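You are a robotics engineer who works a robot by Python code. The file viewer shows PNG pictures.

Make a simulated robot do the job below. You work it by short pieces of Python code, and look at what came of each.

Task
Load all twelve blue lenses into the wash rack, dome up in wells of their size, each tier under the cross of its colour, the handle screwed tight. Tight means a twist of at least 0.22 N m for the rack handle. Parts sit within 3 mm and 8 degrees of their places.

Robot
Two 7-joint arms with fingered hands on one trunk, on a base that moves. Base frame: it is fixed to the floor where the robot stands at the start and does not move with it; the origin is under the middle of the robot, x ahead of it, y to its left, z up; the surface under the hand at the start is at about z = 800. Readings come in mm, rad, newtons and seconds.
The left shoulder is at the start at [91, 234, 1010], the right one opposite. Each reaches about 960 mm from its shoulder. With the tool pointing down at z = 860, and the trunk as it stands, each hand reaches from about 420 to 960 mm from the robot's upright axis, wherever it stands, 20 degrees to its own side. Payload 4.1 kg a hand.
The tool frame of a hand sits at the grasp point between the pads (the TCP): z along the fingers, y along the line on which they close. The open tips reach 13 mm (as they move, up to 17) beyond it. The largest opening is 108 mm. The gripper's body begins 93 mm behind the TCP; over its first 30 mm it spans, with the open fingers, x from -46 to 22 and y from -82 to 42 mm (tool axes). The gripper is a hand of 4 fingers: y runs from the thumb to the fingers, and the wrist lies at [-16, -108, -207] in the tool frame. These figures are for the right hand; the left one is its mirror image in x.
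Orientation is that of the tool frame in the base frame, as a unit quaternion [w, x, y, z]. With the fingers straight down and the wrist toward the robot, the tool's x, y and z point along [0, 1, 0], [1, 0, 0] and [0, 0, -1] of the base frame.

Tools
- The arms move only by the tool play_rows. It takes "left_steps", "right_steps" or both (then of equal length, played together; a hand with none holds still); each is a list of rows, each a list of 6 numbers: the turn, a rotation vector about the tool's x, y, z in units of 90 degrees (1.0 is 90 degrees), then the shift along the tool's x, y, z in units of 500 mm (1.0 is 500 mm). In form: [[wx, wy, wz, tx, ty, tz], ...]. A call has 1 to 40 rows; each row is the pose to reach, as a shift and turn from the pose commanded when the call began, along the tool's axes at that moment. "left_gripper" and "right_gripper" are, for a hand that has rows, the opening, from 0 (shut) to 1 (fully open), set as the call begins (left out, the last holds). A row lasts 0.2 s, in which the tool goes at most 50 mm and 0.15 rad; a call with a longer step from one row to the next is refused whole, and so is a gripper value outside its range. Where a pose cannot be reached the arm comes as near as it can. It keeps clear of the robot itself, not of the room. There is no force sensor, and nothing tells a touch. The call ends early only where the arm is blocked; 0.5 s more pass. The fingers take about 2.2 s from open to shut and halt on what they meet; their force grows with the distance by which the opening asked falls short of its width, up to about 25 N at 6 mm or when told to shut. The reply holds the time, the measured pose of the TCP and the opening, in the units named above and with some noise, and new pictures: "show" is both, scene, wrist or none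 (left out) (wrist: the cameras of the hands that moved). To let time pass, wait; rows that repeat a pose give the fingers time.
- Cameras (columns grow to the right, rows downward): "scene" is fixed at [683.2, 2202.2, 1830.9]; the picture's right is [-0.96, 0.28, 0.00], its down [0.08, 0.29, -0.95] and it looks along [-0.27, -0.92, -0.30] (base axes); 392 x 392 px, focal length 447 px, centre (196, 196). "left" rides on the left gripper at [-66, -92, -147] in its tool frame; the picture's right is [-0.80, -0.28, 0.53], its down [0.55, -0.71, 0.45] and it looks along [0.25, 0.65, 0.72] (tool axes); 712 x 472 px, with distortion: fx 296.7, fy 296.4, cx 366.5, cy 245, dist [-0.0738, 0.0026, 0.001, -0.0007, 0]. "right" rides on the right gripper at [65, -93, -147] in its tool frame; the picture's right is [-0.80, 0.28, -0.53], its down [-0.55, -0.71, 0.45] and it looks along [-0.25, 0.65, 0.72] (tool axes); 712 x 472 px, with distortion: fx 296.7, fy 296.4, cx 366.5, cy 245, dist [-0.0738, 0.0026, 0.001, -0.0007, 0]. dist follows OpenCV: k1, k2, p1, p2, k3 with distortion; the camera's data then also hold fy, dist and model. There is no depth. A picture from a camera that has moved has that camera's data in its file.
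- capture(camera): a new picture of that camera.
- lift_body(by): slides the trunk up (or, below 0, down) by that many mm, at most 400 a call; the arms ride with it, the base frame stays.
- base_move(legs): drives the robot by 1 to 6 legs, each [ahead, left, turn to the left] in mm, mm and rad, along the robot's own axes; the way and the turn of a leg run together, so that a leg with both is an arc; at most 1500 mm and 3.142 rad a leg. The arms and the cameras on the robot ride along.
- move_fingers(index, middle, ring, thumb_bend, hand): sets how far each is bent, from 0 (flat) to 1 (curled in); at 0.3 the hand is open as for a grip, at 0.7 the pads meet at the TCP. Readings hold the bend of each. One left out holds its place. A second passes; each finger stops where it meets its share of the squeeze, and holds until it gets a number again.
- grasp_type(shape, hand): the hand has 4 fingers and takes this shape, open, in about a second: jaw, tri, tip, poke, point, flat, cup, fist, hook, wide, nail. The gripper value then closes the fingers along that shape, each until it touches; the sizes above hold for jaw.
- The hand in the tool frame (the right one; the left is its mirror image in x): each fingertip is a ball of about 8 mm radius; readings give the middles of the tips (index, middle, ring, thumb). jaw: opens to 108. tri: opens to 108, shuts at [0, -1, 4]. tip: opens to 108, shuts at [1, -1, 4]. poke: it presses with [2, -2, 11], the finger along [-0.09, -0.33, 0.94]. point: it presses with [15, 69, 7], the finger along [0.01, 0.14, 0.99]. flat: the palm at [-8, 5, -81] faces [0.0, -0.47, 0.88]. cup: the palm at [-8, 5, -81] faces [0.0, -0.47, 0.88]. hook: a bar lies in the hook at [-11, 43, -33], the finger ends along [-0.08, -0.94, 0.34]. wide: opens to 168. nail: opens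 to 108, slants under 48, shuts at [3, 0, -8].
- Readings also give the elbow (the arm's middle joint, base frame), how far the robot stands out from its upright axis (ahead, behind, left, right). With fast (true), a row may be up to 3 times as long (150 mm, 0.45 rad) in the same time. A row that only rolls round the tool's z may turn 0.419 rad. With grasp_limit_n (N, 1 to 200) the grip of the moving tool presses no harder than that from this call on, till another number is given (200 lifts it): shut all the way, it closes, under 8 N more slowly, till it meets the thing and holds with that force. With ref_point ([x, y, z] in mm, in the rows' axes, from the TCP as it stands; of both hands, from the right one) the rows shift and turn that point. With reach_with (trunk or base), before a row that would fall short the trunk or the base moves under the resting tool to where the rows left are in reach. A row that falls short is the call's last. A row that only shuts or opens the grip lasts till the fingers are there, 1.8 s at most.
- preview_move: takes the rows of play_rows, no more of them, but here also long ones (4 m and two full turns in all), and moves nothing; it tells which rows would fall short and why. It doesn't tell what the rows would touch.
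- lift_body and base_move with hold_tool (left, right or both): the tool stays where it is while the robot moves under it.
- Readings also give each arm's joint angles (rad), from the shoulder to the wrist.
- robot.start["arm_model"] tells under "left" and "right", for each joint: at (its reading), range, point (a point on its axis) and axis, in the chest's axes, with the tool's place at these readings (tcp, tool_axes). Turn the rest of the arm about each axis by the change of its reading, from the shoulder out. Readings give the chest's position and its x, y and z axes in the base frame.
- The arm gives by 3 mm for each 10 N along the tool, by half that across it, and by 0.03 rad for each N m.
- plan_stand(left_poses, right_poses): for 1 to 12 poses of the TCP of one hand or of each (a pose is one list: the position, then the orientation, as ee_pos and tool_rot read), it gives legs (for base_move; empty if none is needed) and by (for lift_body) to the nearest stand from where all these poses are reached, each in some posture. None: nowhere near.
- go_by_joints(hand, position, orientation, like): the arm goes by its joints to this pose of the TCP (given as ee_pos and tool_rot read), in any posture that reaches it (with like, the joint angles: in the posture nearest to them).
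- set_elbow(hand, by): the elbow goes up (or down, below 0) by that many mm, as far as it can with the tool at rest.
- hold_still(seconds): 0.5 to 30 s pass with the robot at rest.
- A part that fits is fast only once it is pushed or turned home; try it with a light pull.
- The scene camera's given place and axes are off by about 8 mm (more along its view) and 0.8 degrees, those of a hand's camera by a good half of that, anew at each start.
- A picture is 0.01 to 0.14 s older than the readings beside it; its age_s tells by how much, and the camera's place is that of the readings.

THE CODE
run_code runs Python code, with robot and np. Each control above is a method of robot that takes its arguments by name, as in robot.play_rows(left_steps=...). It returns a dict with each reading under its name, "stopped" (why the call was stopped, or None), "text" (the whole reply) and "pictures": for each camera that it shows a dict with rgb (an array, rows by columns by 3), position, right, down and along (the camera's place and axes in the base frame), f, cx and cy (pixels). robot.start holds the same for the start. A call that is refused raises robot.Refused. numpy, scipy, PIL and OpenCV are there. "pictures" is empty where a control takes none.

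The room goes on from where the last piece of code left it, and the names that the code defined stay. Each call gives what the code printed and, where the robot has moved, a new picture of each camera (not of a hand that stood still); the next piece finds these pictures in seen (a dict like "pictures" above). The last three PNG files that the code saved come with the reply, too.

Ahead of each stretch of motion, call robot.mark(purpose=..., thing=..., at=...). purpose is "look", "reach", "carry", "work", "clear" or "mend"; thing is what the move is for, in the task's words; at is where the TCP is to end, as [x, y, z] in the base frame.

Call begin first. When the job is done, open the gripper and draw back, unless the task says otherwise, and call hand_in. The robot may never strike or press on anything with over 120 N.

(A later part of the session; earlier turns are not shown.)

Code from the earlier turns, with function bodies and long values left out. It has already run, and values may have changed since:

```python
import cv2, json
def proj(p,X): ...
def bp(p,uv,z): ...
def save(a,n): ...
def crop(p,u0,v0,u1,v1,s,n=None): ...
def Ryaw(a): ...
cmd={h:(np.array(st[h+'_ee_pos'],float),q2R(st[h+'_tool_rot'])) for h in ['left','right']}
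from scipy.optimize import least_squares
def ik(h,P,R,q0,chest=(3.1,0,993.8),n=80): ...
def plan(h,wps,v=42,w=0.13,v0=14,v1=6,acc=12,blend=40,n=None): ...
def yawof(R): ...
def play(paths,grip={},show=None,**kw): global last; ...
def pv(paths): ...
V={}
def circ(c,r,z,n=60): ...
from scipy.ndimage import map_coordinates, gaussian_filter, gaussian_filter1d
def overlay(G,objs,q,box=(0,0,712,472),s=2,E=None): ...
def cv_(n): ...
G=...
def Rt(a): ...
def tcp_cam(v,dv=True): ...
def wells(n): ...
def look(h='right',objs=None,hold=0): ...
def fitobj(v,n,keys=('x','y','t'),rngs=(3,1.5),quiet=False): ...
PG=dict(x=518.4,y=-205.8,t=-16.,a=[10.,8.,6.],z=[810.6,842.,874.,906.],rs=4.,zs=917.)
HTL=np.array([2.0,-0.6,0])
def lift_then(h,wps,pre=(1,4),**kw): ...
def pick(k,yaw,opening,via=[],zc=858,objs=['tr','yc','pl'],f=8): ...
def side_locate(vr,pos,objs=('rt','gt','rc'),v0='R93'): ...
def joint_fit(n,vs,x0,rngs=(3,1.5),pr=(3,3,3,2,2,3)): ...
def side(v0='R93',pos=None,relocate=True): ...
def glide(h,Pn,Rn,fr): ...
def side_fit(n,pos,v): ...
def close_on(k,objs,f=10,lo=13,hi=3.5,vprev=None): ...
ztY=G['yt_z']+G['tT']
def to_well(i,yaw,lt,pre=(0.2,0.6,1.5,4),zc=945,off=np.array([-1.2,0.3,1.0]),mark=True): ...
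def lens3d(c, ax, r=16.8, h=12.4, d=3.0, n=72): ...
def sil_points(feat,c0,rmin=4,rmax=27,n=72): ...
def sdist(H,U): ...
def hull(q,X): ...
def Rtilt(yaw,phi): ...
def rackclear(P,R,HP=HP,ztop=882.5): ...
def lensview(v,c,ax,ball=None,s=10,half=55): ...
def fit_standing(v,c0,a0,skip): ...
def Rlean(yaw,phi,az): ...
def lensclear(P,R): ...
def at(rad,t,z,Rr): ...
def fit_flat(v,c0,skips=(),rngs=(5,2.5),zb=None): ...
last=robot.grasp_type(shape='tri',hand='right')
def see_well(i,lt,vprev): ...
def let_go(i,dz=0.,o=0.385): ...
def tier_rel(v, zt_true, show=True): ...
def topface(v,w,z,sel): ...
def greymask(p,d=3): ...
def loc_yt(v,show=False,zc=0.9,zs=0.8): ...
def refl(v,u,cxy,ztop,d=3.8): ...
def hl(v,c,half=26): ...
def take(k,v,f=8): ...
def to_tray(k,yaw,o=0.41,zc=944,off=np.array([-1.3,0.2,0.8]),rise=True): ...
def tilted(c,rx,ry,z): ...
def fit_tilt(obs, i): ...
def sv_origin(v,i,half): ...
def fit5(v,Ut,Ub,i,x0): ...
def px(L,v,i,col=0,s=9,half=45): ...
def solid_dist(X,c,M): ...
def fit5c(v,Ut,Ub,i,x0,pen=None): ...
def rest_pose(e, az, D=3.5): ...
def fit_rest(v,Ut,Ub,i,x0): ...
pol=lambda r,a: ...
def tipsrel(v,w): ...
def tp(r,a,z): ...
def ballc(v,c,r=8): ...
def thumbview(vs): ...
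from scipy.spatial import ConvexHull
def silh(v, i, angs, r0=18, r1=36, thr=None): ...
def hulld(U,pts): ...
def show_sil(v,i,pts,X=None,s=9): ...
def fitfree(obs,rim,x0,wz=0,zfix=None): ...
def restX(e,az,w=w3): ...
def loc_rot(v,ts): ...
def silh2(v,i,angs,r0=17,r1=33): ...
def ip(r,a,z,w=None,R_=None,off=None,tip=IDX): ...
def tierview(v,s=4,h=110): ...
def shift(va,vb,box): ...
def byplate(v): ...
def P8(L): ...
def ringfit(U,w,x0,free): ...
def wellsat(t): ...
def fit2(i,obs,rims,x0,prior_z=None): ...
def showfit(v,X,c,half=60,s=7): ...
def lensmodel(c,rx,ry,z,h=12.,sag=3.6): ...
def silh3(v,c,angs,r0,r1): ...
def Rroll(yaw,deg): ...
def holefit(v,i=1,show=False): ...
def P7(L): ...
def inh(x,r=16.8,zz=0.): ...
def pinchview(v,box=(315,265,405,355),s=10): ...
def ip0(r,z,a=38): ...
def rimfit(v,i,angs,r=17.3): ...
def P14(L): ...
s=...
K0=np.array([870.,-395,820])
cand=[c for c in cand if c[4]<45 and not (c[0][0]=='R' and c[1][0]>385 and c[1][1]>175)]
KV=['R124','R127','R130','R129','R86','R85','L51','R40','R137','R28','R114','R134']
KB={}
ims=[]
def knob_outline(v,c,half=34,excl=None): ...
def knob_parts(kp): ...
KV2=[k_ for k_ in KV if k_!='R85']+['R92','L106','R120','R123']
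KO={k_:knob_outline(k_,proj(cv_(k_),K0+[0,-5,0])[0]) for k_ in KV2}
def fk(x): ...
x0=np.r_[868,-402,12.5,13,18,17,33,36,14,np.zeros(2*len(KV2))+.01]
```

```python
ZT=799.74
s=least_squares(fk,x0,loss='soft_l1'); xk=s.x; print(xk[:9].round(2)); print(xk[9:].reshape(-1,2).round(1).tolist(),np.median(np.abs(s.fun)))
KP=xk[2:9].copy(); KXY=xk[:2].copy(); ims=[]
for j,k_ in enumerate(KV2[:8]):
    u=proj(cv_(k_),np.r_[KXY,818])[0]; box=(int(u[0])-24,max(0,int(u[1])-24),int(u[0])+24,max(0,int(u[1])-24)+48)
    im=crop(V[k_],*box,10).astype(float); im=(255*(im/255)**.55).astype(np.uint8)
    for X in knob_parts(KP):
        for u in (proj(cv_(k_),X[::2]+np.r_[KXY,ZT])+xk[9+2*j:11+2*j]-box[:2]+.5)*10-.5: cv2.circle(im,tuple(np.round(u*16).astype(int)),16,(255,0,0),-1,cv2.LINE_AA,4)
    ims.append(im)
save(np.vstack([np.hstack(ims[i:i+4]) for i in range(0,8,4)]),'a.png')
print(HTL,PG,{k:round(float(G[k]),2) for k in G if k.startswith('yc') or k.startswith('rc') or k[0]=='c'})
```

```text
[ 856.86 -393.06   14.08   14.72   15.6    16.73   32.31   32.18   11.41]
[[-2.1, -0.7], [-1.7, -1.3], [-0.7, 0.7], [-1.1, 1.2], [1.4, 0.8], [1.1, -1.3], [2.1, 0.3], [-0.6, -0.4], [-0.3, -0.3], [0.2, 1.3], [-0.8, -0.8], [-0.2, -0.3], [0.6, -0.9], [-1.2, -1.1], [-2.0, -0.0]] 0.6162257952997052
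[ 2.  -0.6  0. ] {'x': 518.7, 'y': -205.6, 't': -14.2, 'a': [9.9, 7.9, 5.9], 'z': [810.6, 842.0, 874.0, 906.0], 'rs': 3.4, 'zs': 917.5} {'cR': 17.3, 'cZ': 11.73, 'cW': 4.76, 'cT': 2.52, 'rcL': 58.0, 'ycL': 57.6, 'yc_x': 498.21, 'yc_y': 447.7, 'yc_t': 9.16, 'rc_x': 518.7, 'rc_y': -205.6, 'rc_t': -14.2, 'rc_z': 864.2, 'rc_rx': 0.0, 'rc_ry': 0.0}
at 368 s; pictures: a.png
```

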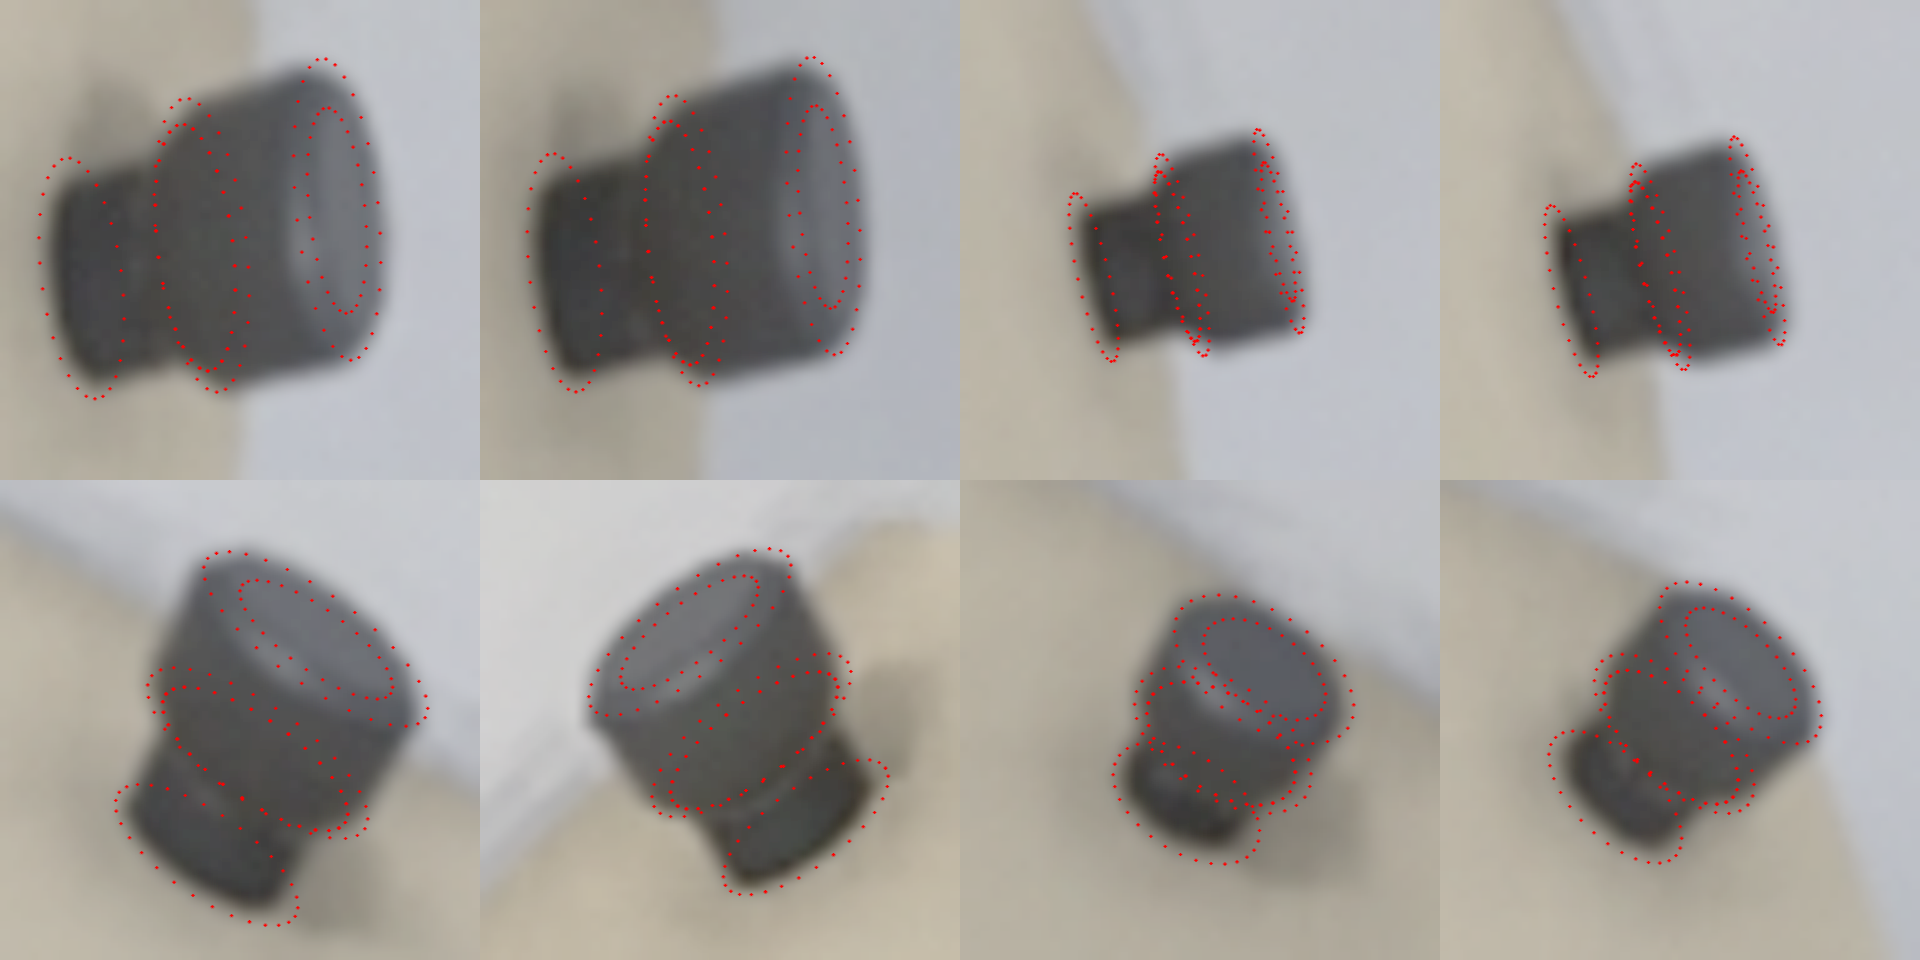

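```python
for k_,p_ in V.items():
    if k_[0]=='L' and 'cmd' in p_: print(k_,p_['cmd'][0].round(1),round(yawof(p_['cmd'][1]),1),p_.get('Pt',np.zeros(3)).round(1),p_['inh'][2] if 'inh' in p_ else '', np.round([p_['inh'][0][p_['inh'][2]+'_'+a] for a in('x','y','z','rx','ry','t')],1) if 'inh' in p_ else '', p_['tips'][[0,1,3],1] if 'tips' in p_ else '')
```

```text
L0 [ 583.3  257.6 1056.4] 0.0 [0. 0. 0.]   [ 61.   61.7 -61. ]
L1 [ 560.  590. 1000.] 0.0 [0. 0. 0.]   [ 61.   61.7 -61. ]
Lx [ 560.  590. 1000.] 0.0 [0. 0. 0.]   [ 61.   61.7 -61. ]
L39 [639.9 378.5 835.7] -5.2 [638.9 377.5 836.6]   [ 29.7  30.3 -31.7]
L41 [638.9 376.5 814. ] -5.2 [638.  374.6 813.7]   [ 29.7  30.3 -31.7]
L42 [638.9 376.5 814. ] -5.2 [0. 0. 0.] gc [  2.5   0.8 -14.    0.4  -0.6 -92.2] [ 21.7  23.7 -21.7]
L43 [ 520.  -206.8  927. ] -12.2 [ 519.7 -209.2  929.2] gc [  2.7   0.9 -14.8   0.5  -0.9 -93. ] [ 21.   22.4 -22.7]
L45 [ 519.4 -206.   861.3] -11.2 [ 518.3 -207.2  864.7] gc [  2.4   1.2 -14.4   1.5  -0.7 -92.6] [ 21.   22.4 -22.7]
L47 [ 520.1 -206.8  848. ] -11.4 [ 519.2 -208.8  851.1] gc [  2.7   1.  -14.5   0.1  -2.  -93. ] [ 21.   22.4 -22.7]
L49 [ 520.1 -206.8  840.7] -11.4 [ 519.9 -208.9  845.8] gc [  2.4   2.6 -12.    1.6  -1.7 -92.9] [ 20.4  23.  -22.7]
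L51 [ 520.1 -206.8  841.4] -11.4 [0. 0. 0.]   [ 30.5  31.1 -31.1]
L53 [600. 634. 900.] 28.3 [598.7 635.1 899.5]   [ 30.5  31.1 -31.1]
L94 [610.4 633.8 842.8] 28.3 [607.6 635.  843.1]   [ 30.5  31.1 -31.1]
L95 [611.7 631.7 820.5] 28.3 [609.9 630.8 820.8]   [ 30.5  31.1 -31.1]
L96 [611.  633.2 820.5] 28.3 [0. 0. 0.] yt [  1.1   1.  -20.6  -0.5  -0.5 -89.1] [ 21.1  22.4 -22. ]
L97 [ 520.4 -205.4  941.6] -15.1 [ 519.9 -206.7  940.8] yt [  0.4   0.8 -20.7  -0.1   1.  -89.6] [ 21.1  21.5 -22. ]
L100 [ 519.9 -205.2  931.9] -14.7 [ 520.2 -206.6  932. ] yt [  0.4   0.8 -20.6  -0.2   1.  -89.2] [ 21.1  21.5 -22. ]
L102 [ 519.  -205.2  921. ] -15.1 [ 518.4 -206.2  921.1] yt [  0.2   0.6 -20.6  -0.4   1.3 -91.3] [ 21.1  21.1 -22. ]
L104 [ 519.4 -205.3  896.4] -15.1 [ 518.3 -206.7  898.9] yt [  0.5   1.2 -20.6  -0.5   0.8 -88.6] [ 21.1  21.1 -22. ]
L106 [ 519.7 -205.3  897.2] -15.1 [ 519.5 -206.2  898.2]   [ 30.9  30.8 -31. ]
L121 [560. 590. 930.] 12.0 [0. 0. 0.]   [ 30.9  30.8 -31. ]
at 368 s; pictures: none, as the robot has not moved
```

```python
save(np.vstack([np.hstack([np.clip(crop(V[k_],250,190,500,440,3)*1.4,0,255).astype(np.uint8) for k_ in ks]) for ks in (('L41','L42'),('L43','L49'))]),'a.png')
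print({k:round(float(G[k]),2) for k in G if k.startswith('gc')})
```

```text
{'gcL': 57.65, 'gc_x': 518.7, 'gc_y': -205.6, 'gc_t': -14.2, 'gc_z': 831.8, 'gc_rx': 0.0, 'gc_ry': 0.0}
at 368 s; pictures: a.png
```

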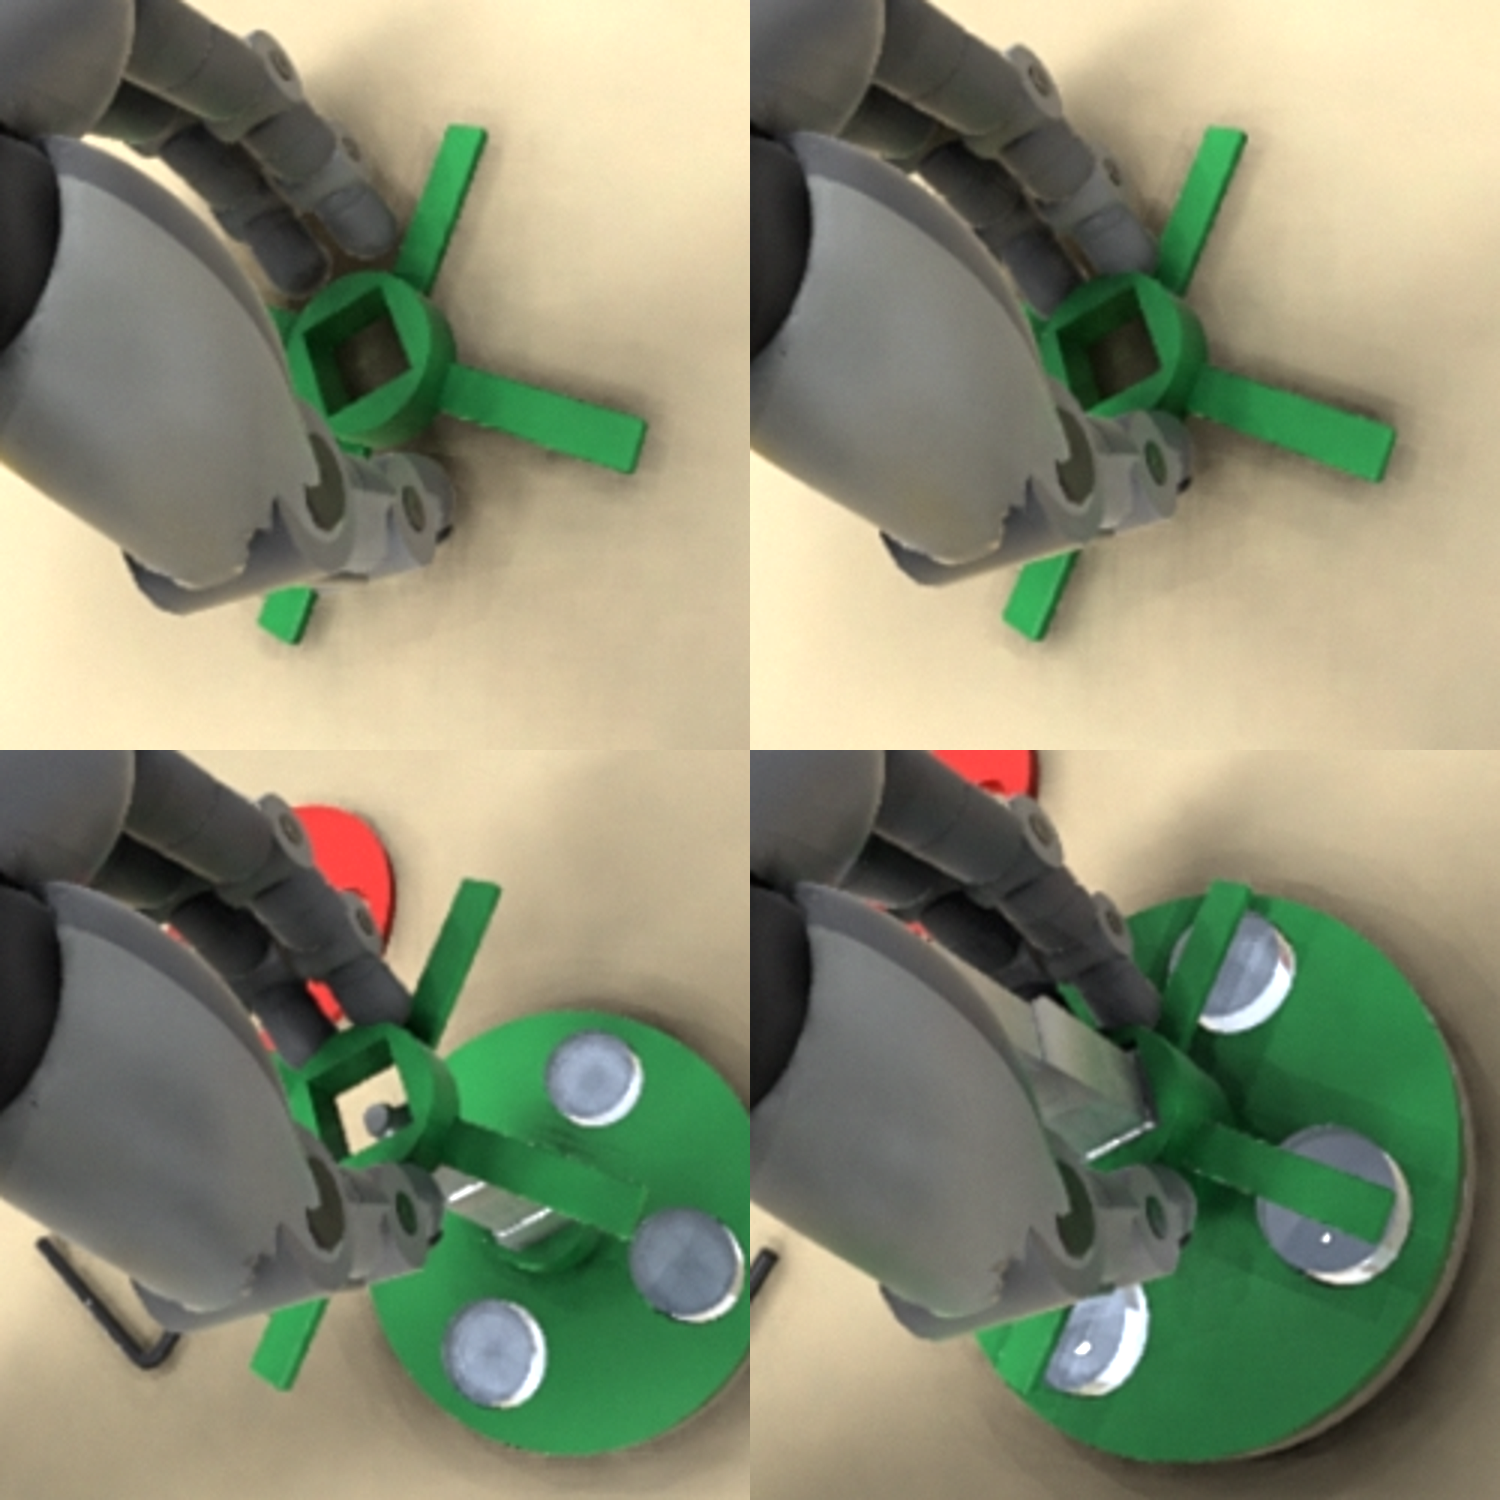

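```python
P,R=cmd['right']; yc=np.array([G['yc_x'],G['yc_y']]); Rl=Ryaw(G['yc_t']); offL=np.array([-1.5,-0.5,0.5])
Pl=np.r_[yc-(Rl@HTL)[:2],837.]-offL
robot.mark(purpose='reach',thing='yellow cross',at=list(np.round(np.r_[Pl[:2],814.5],1)))
pr=lift_then('right',[(np.r_[P[:2],944],R),(np.array([566.,-262,948]),Ryaw(4))],pre=(1.5,6),v=26,v0=8,v1=5,acc=8,blend=[10])
pl=plan('left',[(np.r_[Pl[:2],880],Rl),(Pl,Rl)],v=34,v0=6,v1=2,acc=7,blend=[25])
print([tuple(a.round(0).tolist()) for a,b in pr],len(pl))
assert pv({'right':pr,'left':pl}); play({'right':pr,'left':pl})
v=look(); loc_yt(v); vR=v
W=wells('yt'); save(np.vstack([np.hstack([showfit(v,lensmodel(W[i],0,0,ztY-4.3),np.r_[W[i],ztY+5],36,11) for i in ii]) for ii in ((1,0),(2,3))]),'a.png')
vL=look('left',objs=['yc','tr']); save(overlay(G,['yc'],cv_(vL),(260,200,520,460),5),'b.png')
```

```text
[(501.0, -170.0, 897.0), (501.0, -170.0, 902.0), (501.0, -170.0, 911.0), (501.0, -170.0, 927.0), (506.0, -178.0, 944.0), (520.0, -198.0, 945.0), (535.0, -218.0, 946.0), (547.0, -235.0, 947.0), (556.0, -248.0, 947.0), (562.0, -257.0, 948.0), (566.0, -262.0, 948.0)] 11
11 rows OK
right t 370.3 pos [ 564.9 -261.7  949.6] yaw 3.9 err [-1.1  0.3  1.6] rot(mrad) [ 3.  3. -2.] grip 41.7 tri q [ 1.94  1.5  -1.64  1.97 -1.6   1.09 -2.29]
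left t 370.3 pos [498.9 444.8 837.6] yaw 9.3 err [-1.7 -1.5  1.1] rot(mrad) [0. 0. 3.] grip 45.5 tri q [ 0.92  1.95 -1.11  2.43  1.01 -0.88  1.26]
{"left joints allow a turn about the tool's z of": [4.014, -1.745], "right joints allow a turn about the tool's z of": [5.76, -0.349]}
R185 true [ 565.3 -261.2  947.9] -cmd [-0.7  0.8 -0.1] [ 1.4  5.5 -0.3] 113
L186 true [500.1 445.7 837.8] -cmd [-0.5 -0.6  1.3] [ 1.4 -0.6  1.4] sd [0.22 0.22 0.47]
at 370 s; pictures: scene, right, left, a.png, b.png
```

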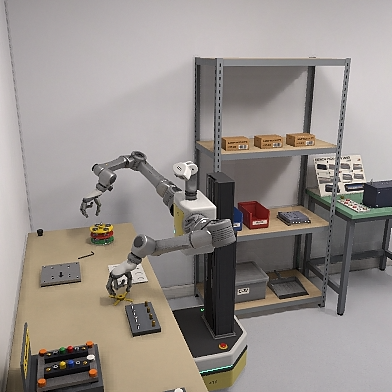

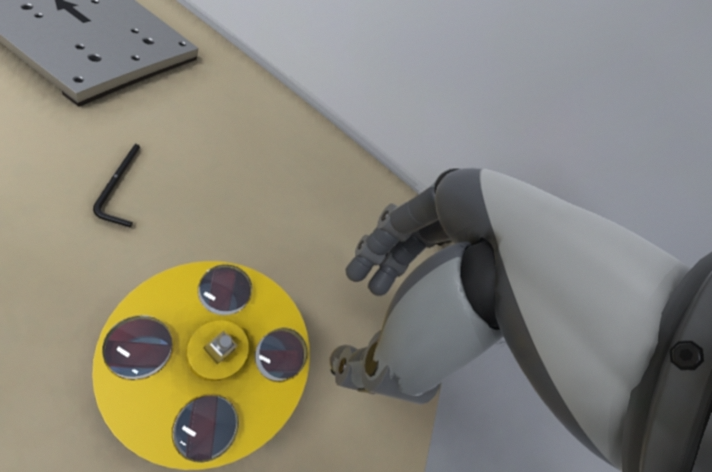

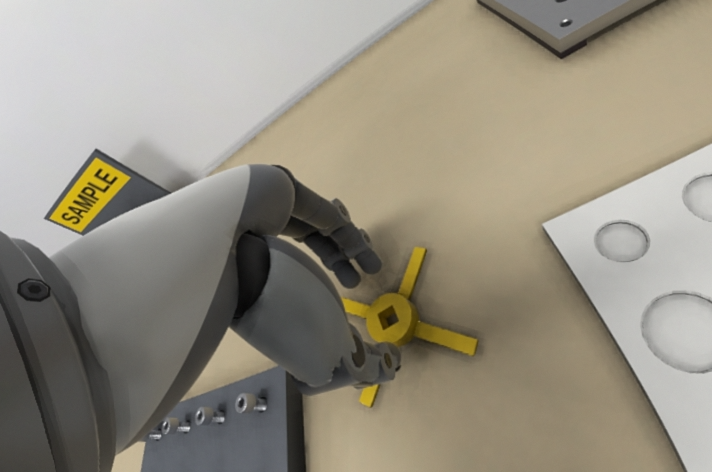

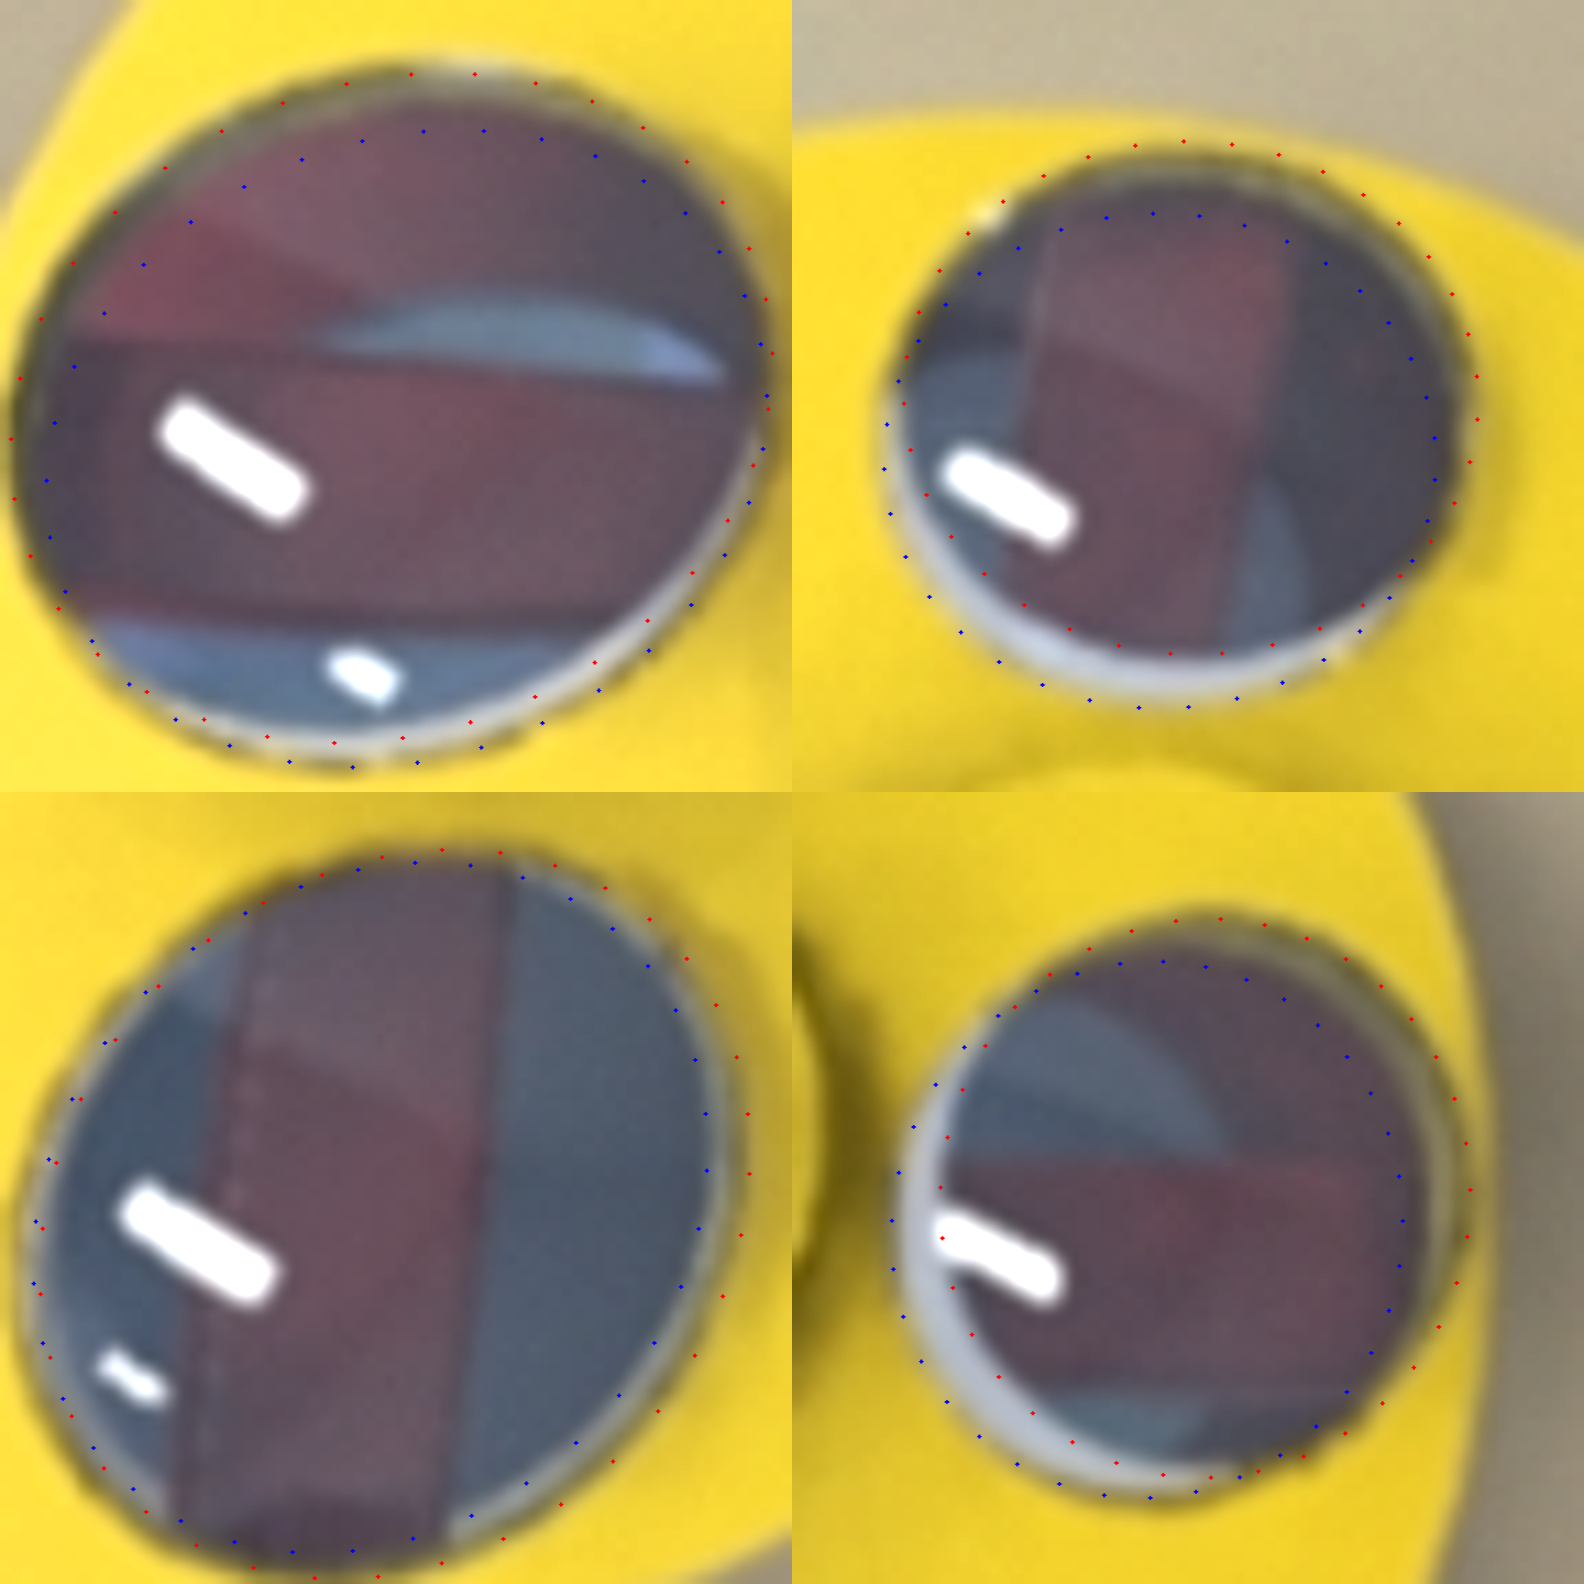

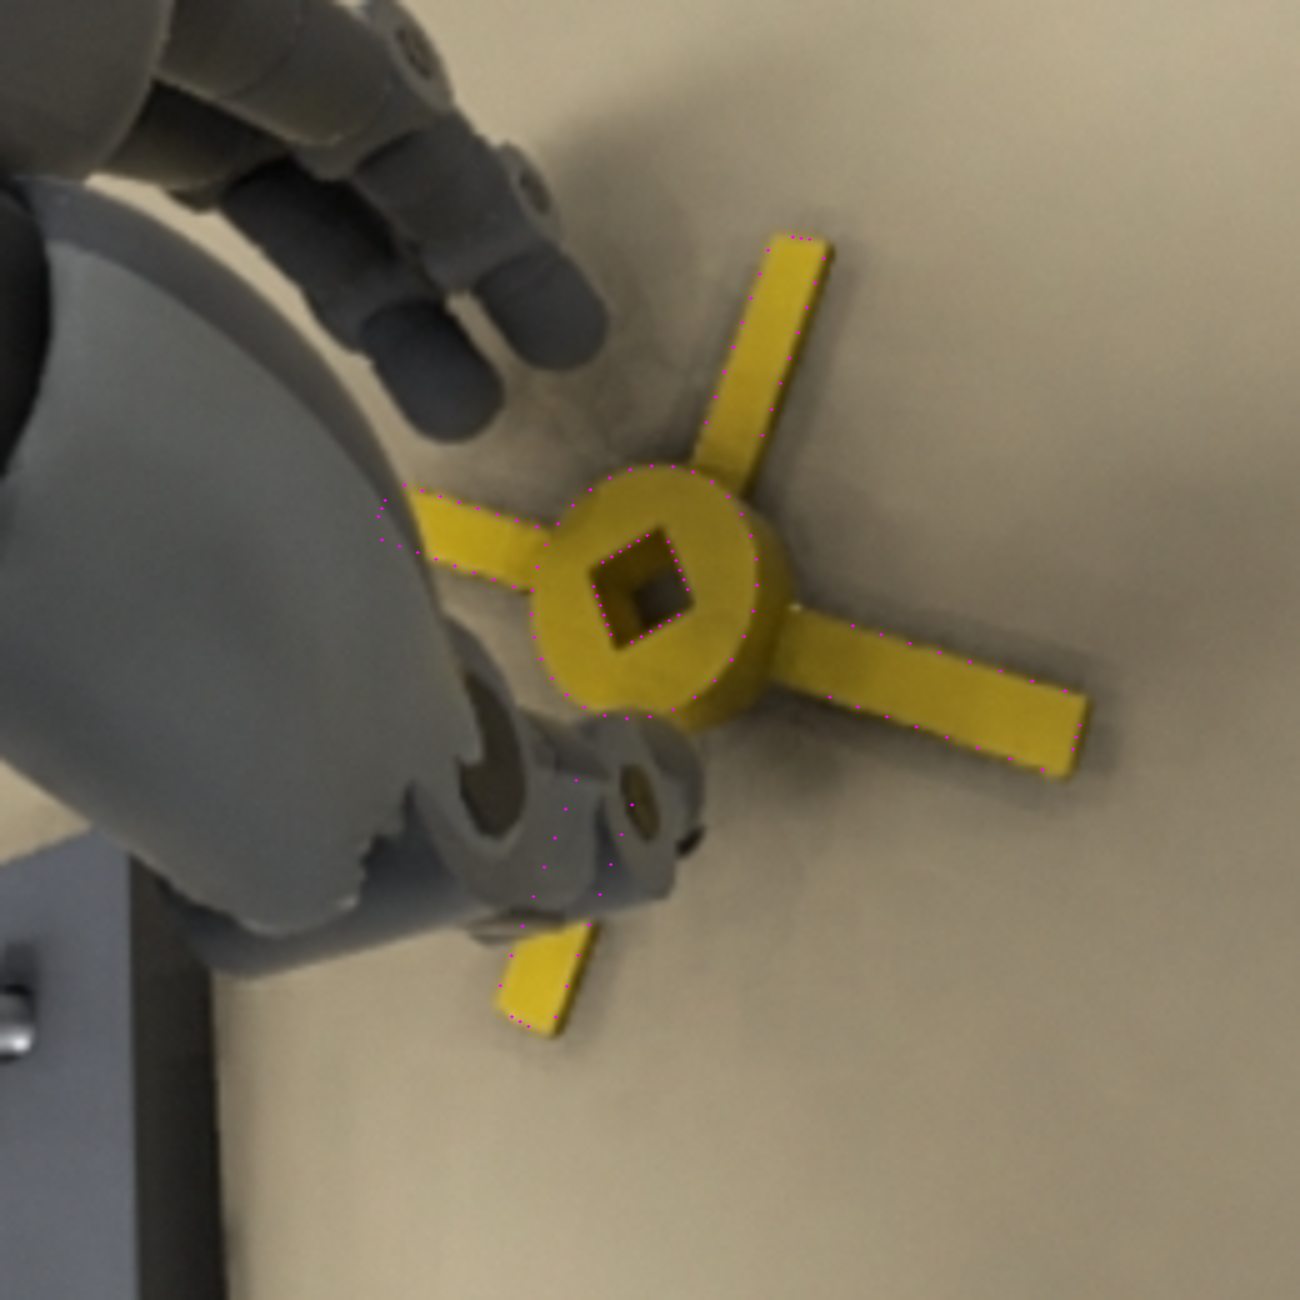

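```python
def kb(k_,L): return (np.array(L,float)+.5)/10-.5+KB[k_][:2]
# table's back edge and the wall's foot, from the 10x crops
for k_,L in (('R86',[(0,95),(140,200),(400,345),(478,380)]),('R40',[(40,22),(200,130),(340,215),(478,290)]),('R137',[(0,62),(220,172)]),('R114',[(0,78),(200,170)]),('R124',[(170,0),(235,110),(238,160)])):
    print(k_,[np.round(bp(cv_(k_),u,ZT),0).ravel()[:2].tolist() for u in kb(k_,L)])
q0=last['right_joint angles']
for yaw in (-10,-20,-30,-45):
    q_,e,m,j,el=ik('right',[858,-393,830],Ryaw(yaw),q0); print(yaw,q_.round(2),round(e,2),round(m,2),j)
save(np.hstack([V['R40']['rgb'],V['R86']['rgb']]),'a.png')
```

```text
R86 [[932.0, -368.0], [922.0, -390.0], [923.0, -436.0], [927.0, -451.0]]
R40 [[927.0, -342.0], [926.0, -377.0], [927.0, -408.0], [932.0, -438.0]]
R137 [[928.0, -373.0], [924.0, -423.0]]
R114 [[931.0, -375.0], [925.0, -414.0]]
R124 [[921.0, -416.0], [920.0, -442.0], [914.0, -443.0]]
-10 [ 1.47  0.92 -1.43  0.65 -1.53  0.92 -2.9 ] 0.0 0.1 7
-20 [ 1.54  0.9  -1.58  0.67 -1.56  0.94 -2.64] 0.0 0.36 7
-30 [ 1.57  0.87 -1.62  0.65 -1.64  1.   -2.42] 0.0 0.58 7
-45 [ 1.59  0.79 -1.64  0.56 -1.73  1.14 -2.17] 0.0 0.53 4
at 370 s; pictures: a.png
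```

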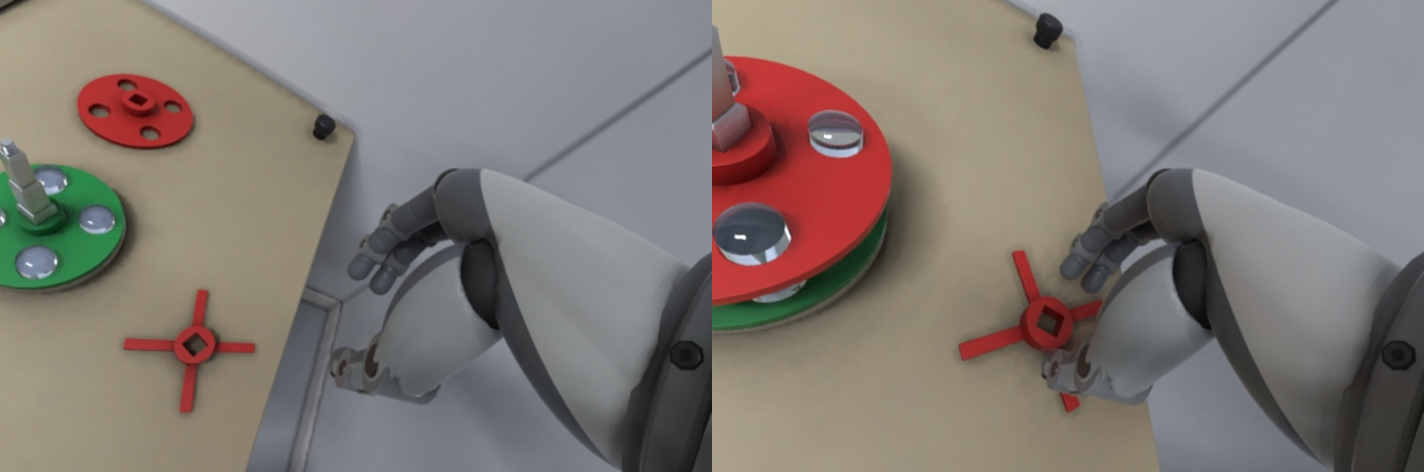

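```python
fitobj(vL,'yc',quiet=False)
p=V[vL]; P,R=cmd['left']; d=np.r_[np.array([G['yc_x'],G['yc_y']])-(p['Pt']+p['Rt']@HTL)[:2],0]*.85; dz=814.2-p['Pt'][2]; print(d,dz)
pl=[(P+d*a+[0,0,dz*f],R) for a,f in ((.6,.05),(1,.18),(1,.38),(1,.58),(1,.75),(1,.88),(1,.96),(1,1))]
Rk=Ryaw(-30); KT=np.array([1.3,-0.6,0.]); Pk=np.r_[np.array([857.5,-393.5])-(Rk@KT)[:2]-[3,-1.5],866]
pr=plan('right',[(np.r_[Pk[:2]-[45,-20],905],Rk),(Pk,Rk)],v=44,v0=8,v1=3,acc=9,blend=[25])
print([tuple(a.round(0).tolist()) for a,b in pr])
assert pv({'right':pr,'left':pl}); play({'right':pr,'left':pl},grip={'right':0.45})
vL=look('left',objs=['yc','tr']); p=V[vL]; print('hub in tool',((np.r_[G['yc_x'],G['yc_y'],ZT]-p['Pt'])@p['Rt']).round(1))
save(overlay(G,['yc'],cv_(vL),(260,200,520,460),4),'b.png')
vR=look(); im=crop(V[vR],270,230,450,410,7).astype(float); save((255*(im/255)**.6).astype(np.uint8),'a.png')
```

```text
yc {'x': 498.21, 'y': 447.7, 't': 9.18} moved [-0.   -0.    0.03] sd [0.06 0.06 0.09] 85 0.13
[-0.8670024   0.07426364  0.        ] -23.620435777380976
[(575.0, -266.0, 946.0), (592.0, -274.0, 943.0), (616.0, -285.0, 939.0), (648.0, -300.0, 934.0), (686.0, -317.0, 927.0), (724.0, -334.0, 920.0), (760.0, -351.0, 914.0), (791.0, -365.0, 908.0), (813.0, -375.0, 899.0), (831.0, -383.0, 887.0), (843.0, -388.0, 876.0), (851.0, -392.0, 869.0), (854.0, -393.0, 866.0)]
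13 rows OK
right t 373.2 pos [ 853.9 -393.2  866. ] yaw -29.7 err [-0.5  0.2  0. ] rot(mrad) [4. 5. 4.] grip 46.9 tri q [ 1.64  0.92 -1.65  0.7  -1.6   1.04 -2.43]
left t 373.2 pos [497.6 442.6 813.3] yaw 9.3 err [-2.2 -3.8  0.4] rot(mrad) [0. 0. 3.] grip 45.5 tri q [ 0.86  1.94 -1.15  2.44  0.9  -0.84  1.32]
{"left joints allow a turn about the tool's z of": [4.014, -1.745], "right joints allow a turn about the tool's z of": [0.698, -0.349]}
L187 true [498.6 444.7 813.5] -cmd [-1.2 -1.7  0.6] [ 2.1 -0.1  1.8] sd [0.08 0.06 0.14]
hub in tool [ 3.   0.1 13.8]
at 373 s; pictures: scene, right, left, b.png, a.png
```

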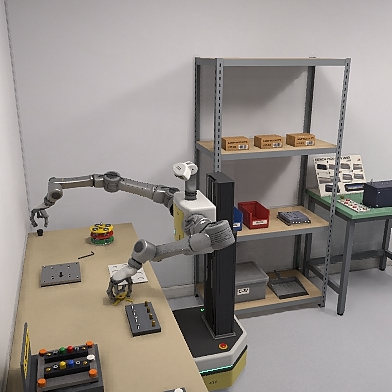

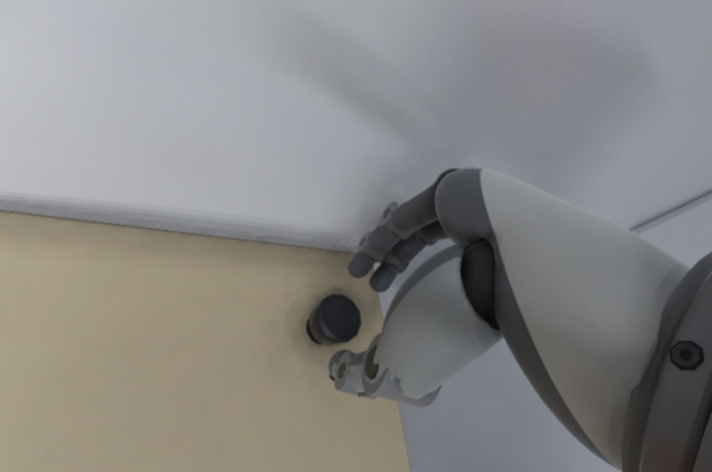

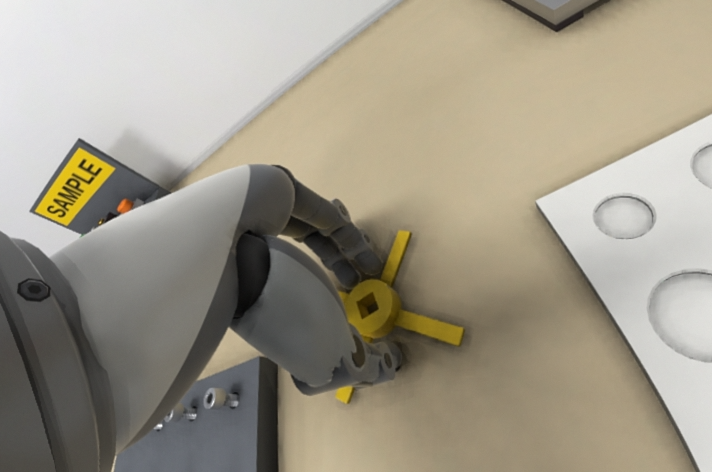

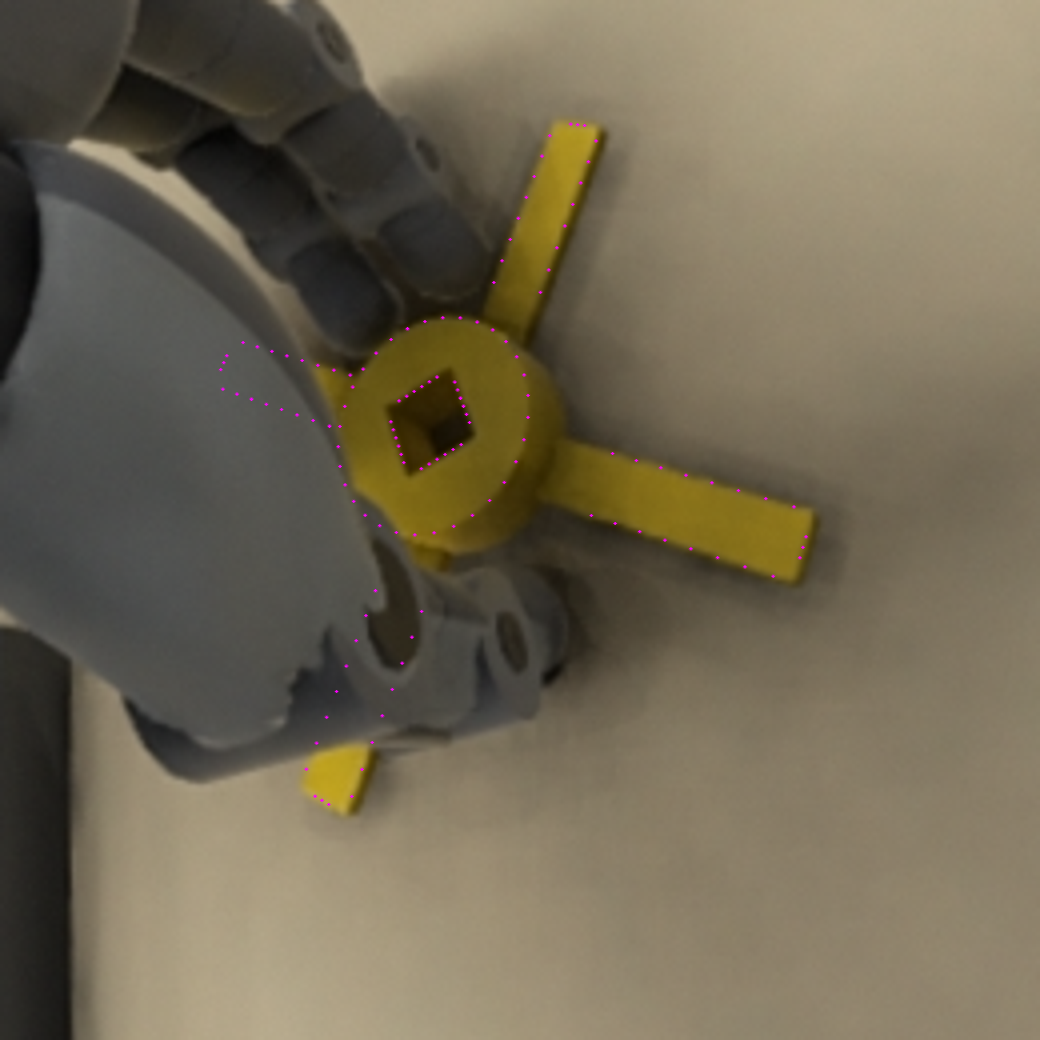

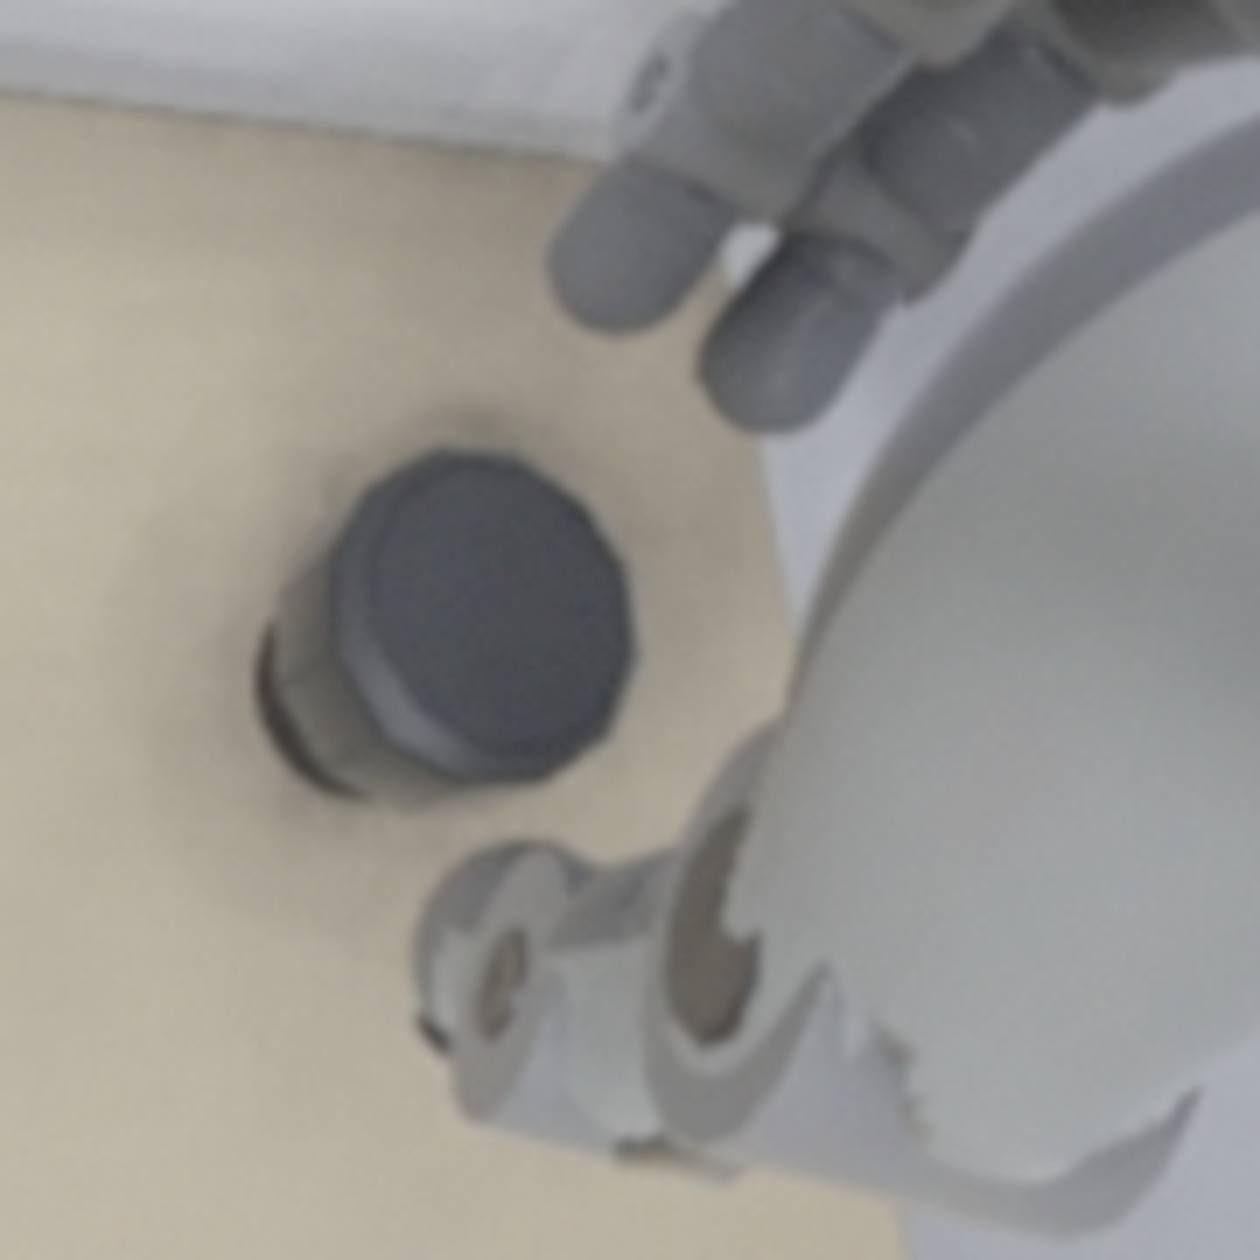

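```python
def knob_outline2(v,xy,kp,off):
    # strongest dark-to-light step along the normals of the model's outline
    q_=cv_(v); g=V[v]['rgb'].astype(float).mean(2); A,B=[proj(q_,X+np.r_[xy,ZT])+off for X in knob_parts(kp)]; out=[]
    for H,O in ((A,B),(B,A)):
        h=ConvexHull(H); Vt=H[h.vertices]; Vt=np.vstack([Vt,Vt[:1]]); L=np.r_[0,np.cumsum(np.linalg.norm(np.diff(Vt,axis=0),axis=1))]; t=np.arange(0,L[-1],1.5)
        U_=np.c_[np.interp(t,L,Vt[:,0]),np.interp(t,L,Vt[:,1])]; T_=np.roll(U_,-1,0)-np.roll(U_,1,0); N_=np.c_[T_[:,1],-T_[:,0]]; N_/=np.linalg.norm(N_,axis=1)[:,None]; N_*=np.sign(np.sum((U_-H.mean(0))*N_,1))[:,None]
        kp_=hulld(O,U_)>1.5; s=np.arange(-3.5,3.5,.1); S=U_[kp_,None]+s[None,:,None]*N_[kp_,None]
        pr=map_coordinates(g,[S[...,1],S[...,0]],order=1,mode='nearest'); d=gaussian_filter1d(pr,4,axis=1,order=1); out.append(S[np.arange(len(S)),d.argmax(1)])
    return np.vstack(out)
xk[2:9]=[12,12.5,16,16.2,30,32.5,13.5]
for it in range(3):
    KO={k_:knob_outline2(k_,xk[:2],xk[2:9],xk[9+2*j:11+2*j]) for j,k_ in enumerate(KV2)}
    s=least_squares(fk,xk,loss='soft_l1'); xk=s.x; print(xk[:9].round(2),np.median(np.abs(s.fun)).round(2))
KP=xk[2:9].copy()
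def P7k(L): return (np.array(L,float)+.5)/7-.5+[270,230]
upV=P7k([(445,447),(520,457),(583,503),(622,568),(637,655),(605,738),(545,782),(460,783),(390,742),(343,665),(332,575),(372,490)])
lowP=P7k([(277,605),(272,660),(305,740),(400,803)]); shP=P7k([(262,650),(257,690),(275,745),(310,783),(345,798)])
q=cv_(vR); print(tcp_cam(vR)[0]-cmd['right'][0])
def fk2(x):
    a=np.radians(x[2]-30*np.arange(12)); X=np.c_[x[0]+x[3]*np.cos(a),x[1]+x[3]*np.sin(a),0*a+ZT+x[4]]
    return np.r_[(proj(q,X)-upV).ravel()/.5,sdist(proj(q,circ(x[:2],x[3]*.983,ZT+x[5],90)).reshape(-1,1,2),lowP)/.5,sdist(proj(q,circ(x[:2],x[6],ZT,90)).reshape(-1,1,2),shP)/.3,(x[4]-KP[4])/1.,(x[6]-KP[0])/.4,(x[5]-KP[2])/1.]
best=min((least_squares(fk2,[858,-393,a0,16.5,30,16,12],diff_step=None,x_scale=[1,1,5,1,1,1,1]) for a0 in (0,20,40)),key=lambda s:s.cost); print(best.x.round(2),best.cost)
kx=best.x; Pt_,Rt_=tcp_cam(vR); print('knob in tool',((np.r_[kx[:2],ZT]-Pt_)@Rt_).round(2))
```

```text
[ 857.64 -394.05   12.18   11.26   17.46   16.79   30.87   33.78   14.46] 0.27
[ 857.55 -394.06   12.17   10.51   17.87   16.8    30.94   33.78   14.49] 0.26
[ 857.57 -394.     12.18   11.33   17.61   16.79   30.95   33.77   14.44] 0.26
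[ 0.42653912 -0.27263547  0.51430575]
[ 861.14 -397.15   13.73   17.36   31.8    17.61   12.18] 24.56498822543022
knob in tool [1.000e-02 7.450e+00 6.675e+01]
at 373 s; pictures: none, as the robot has not moved
```

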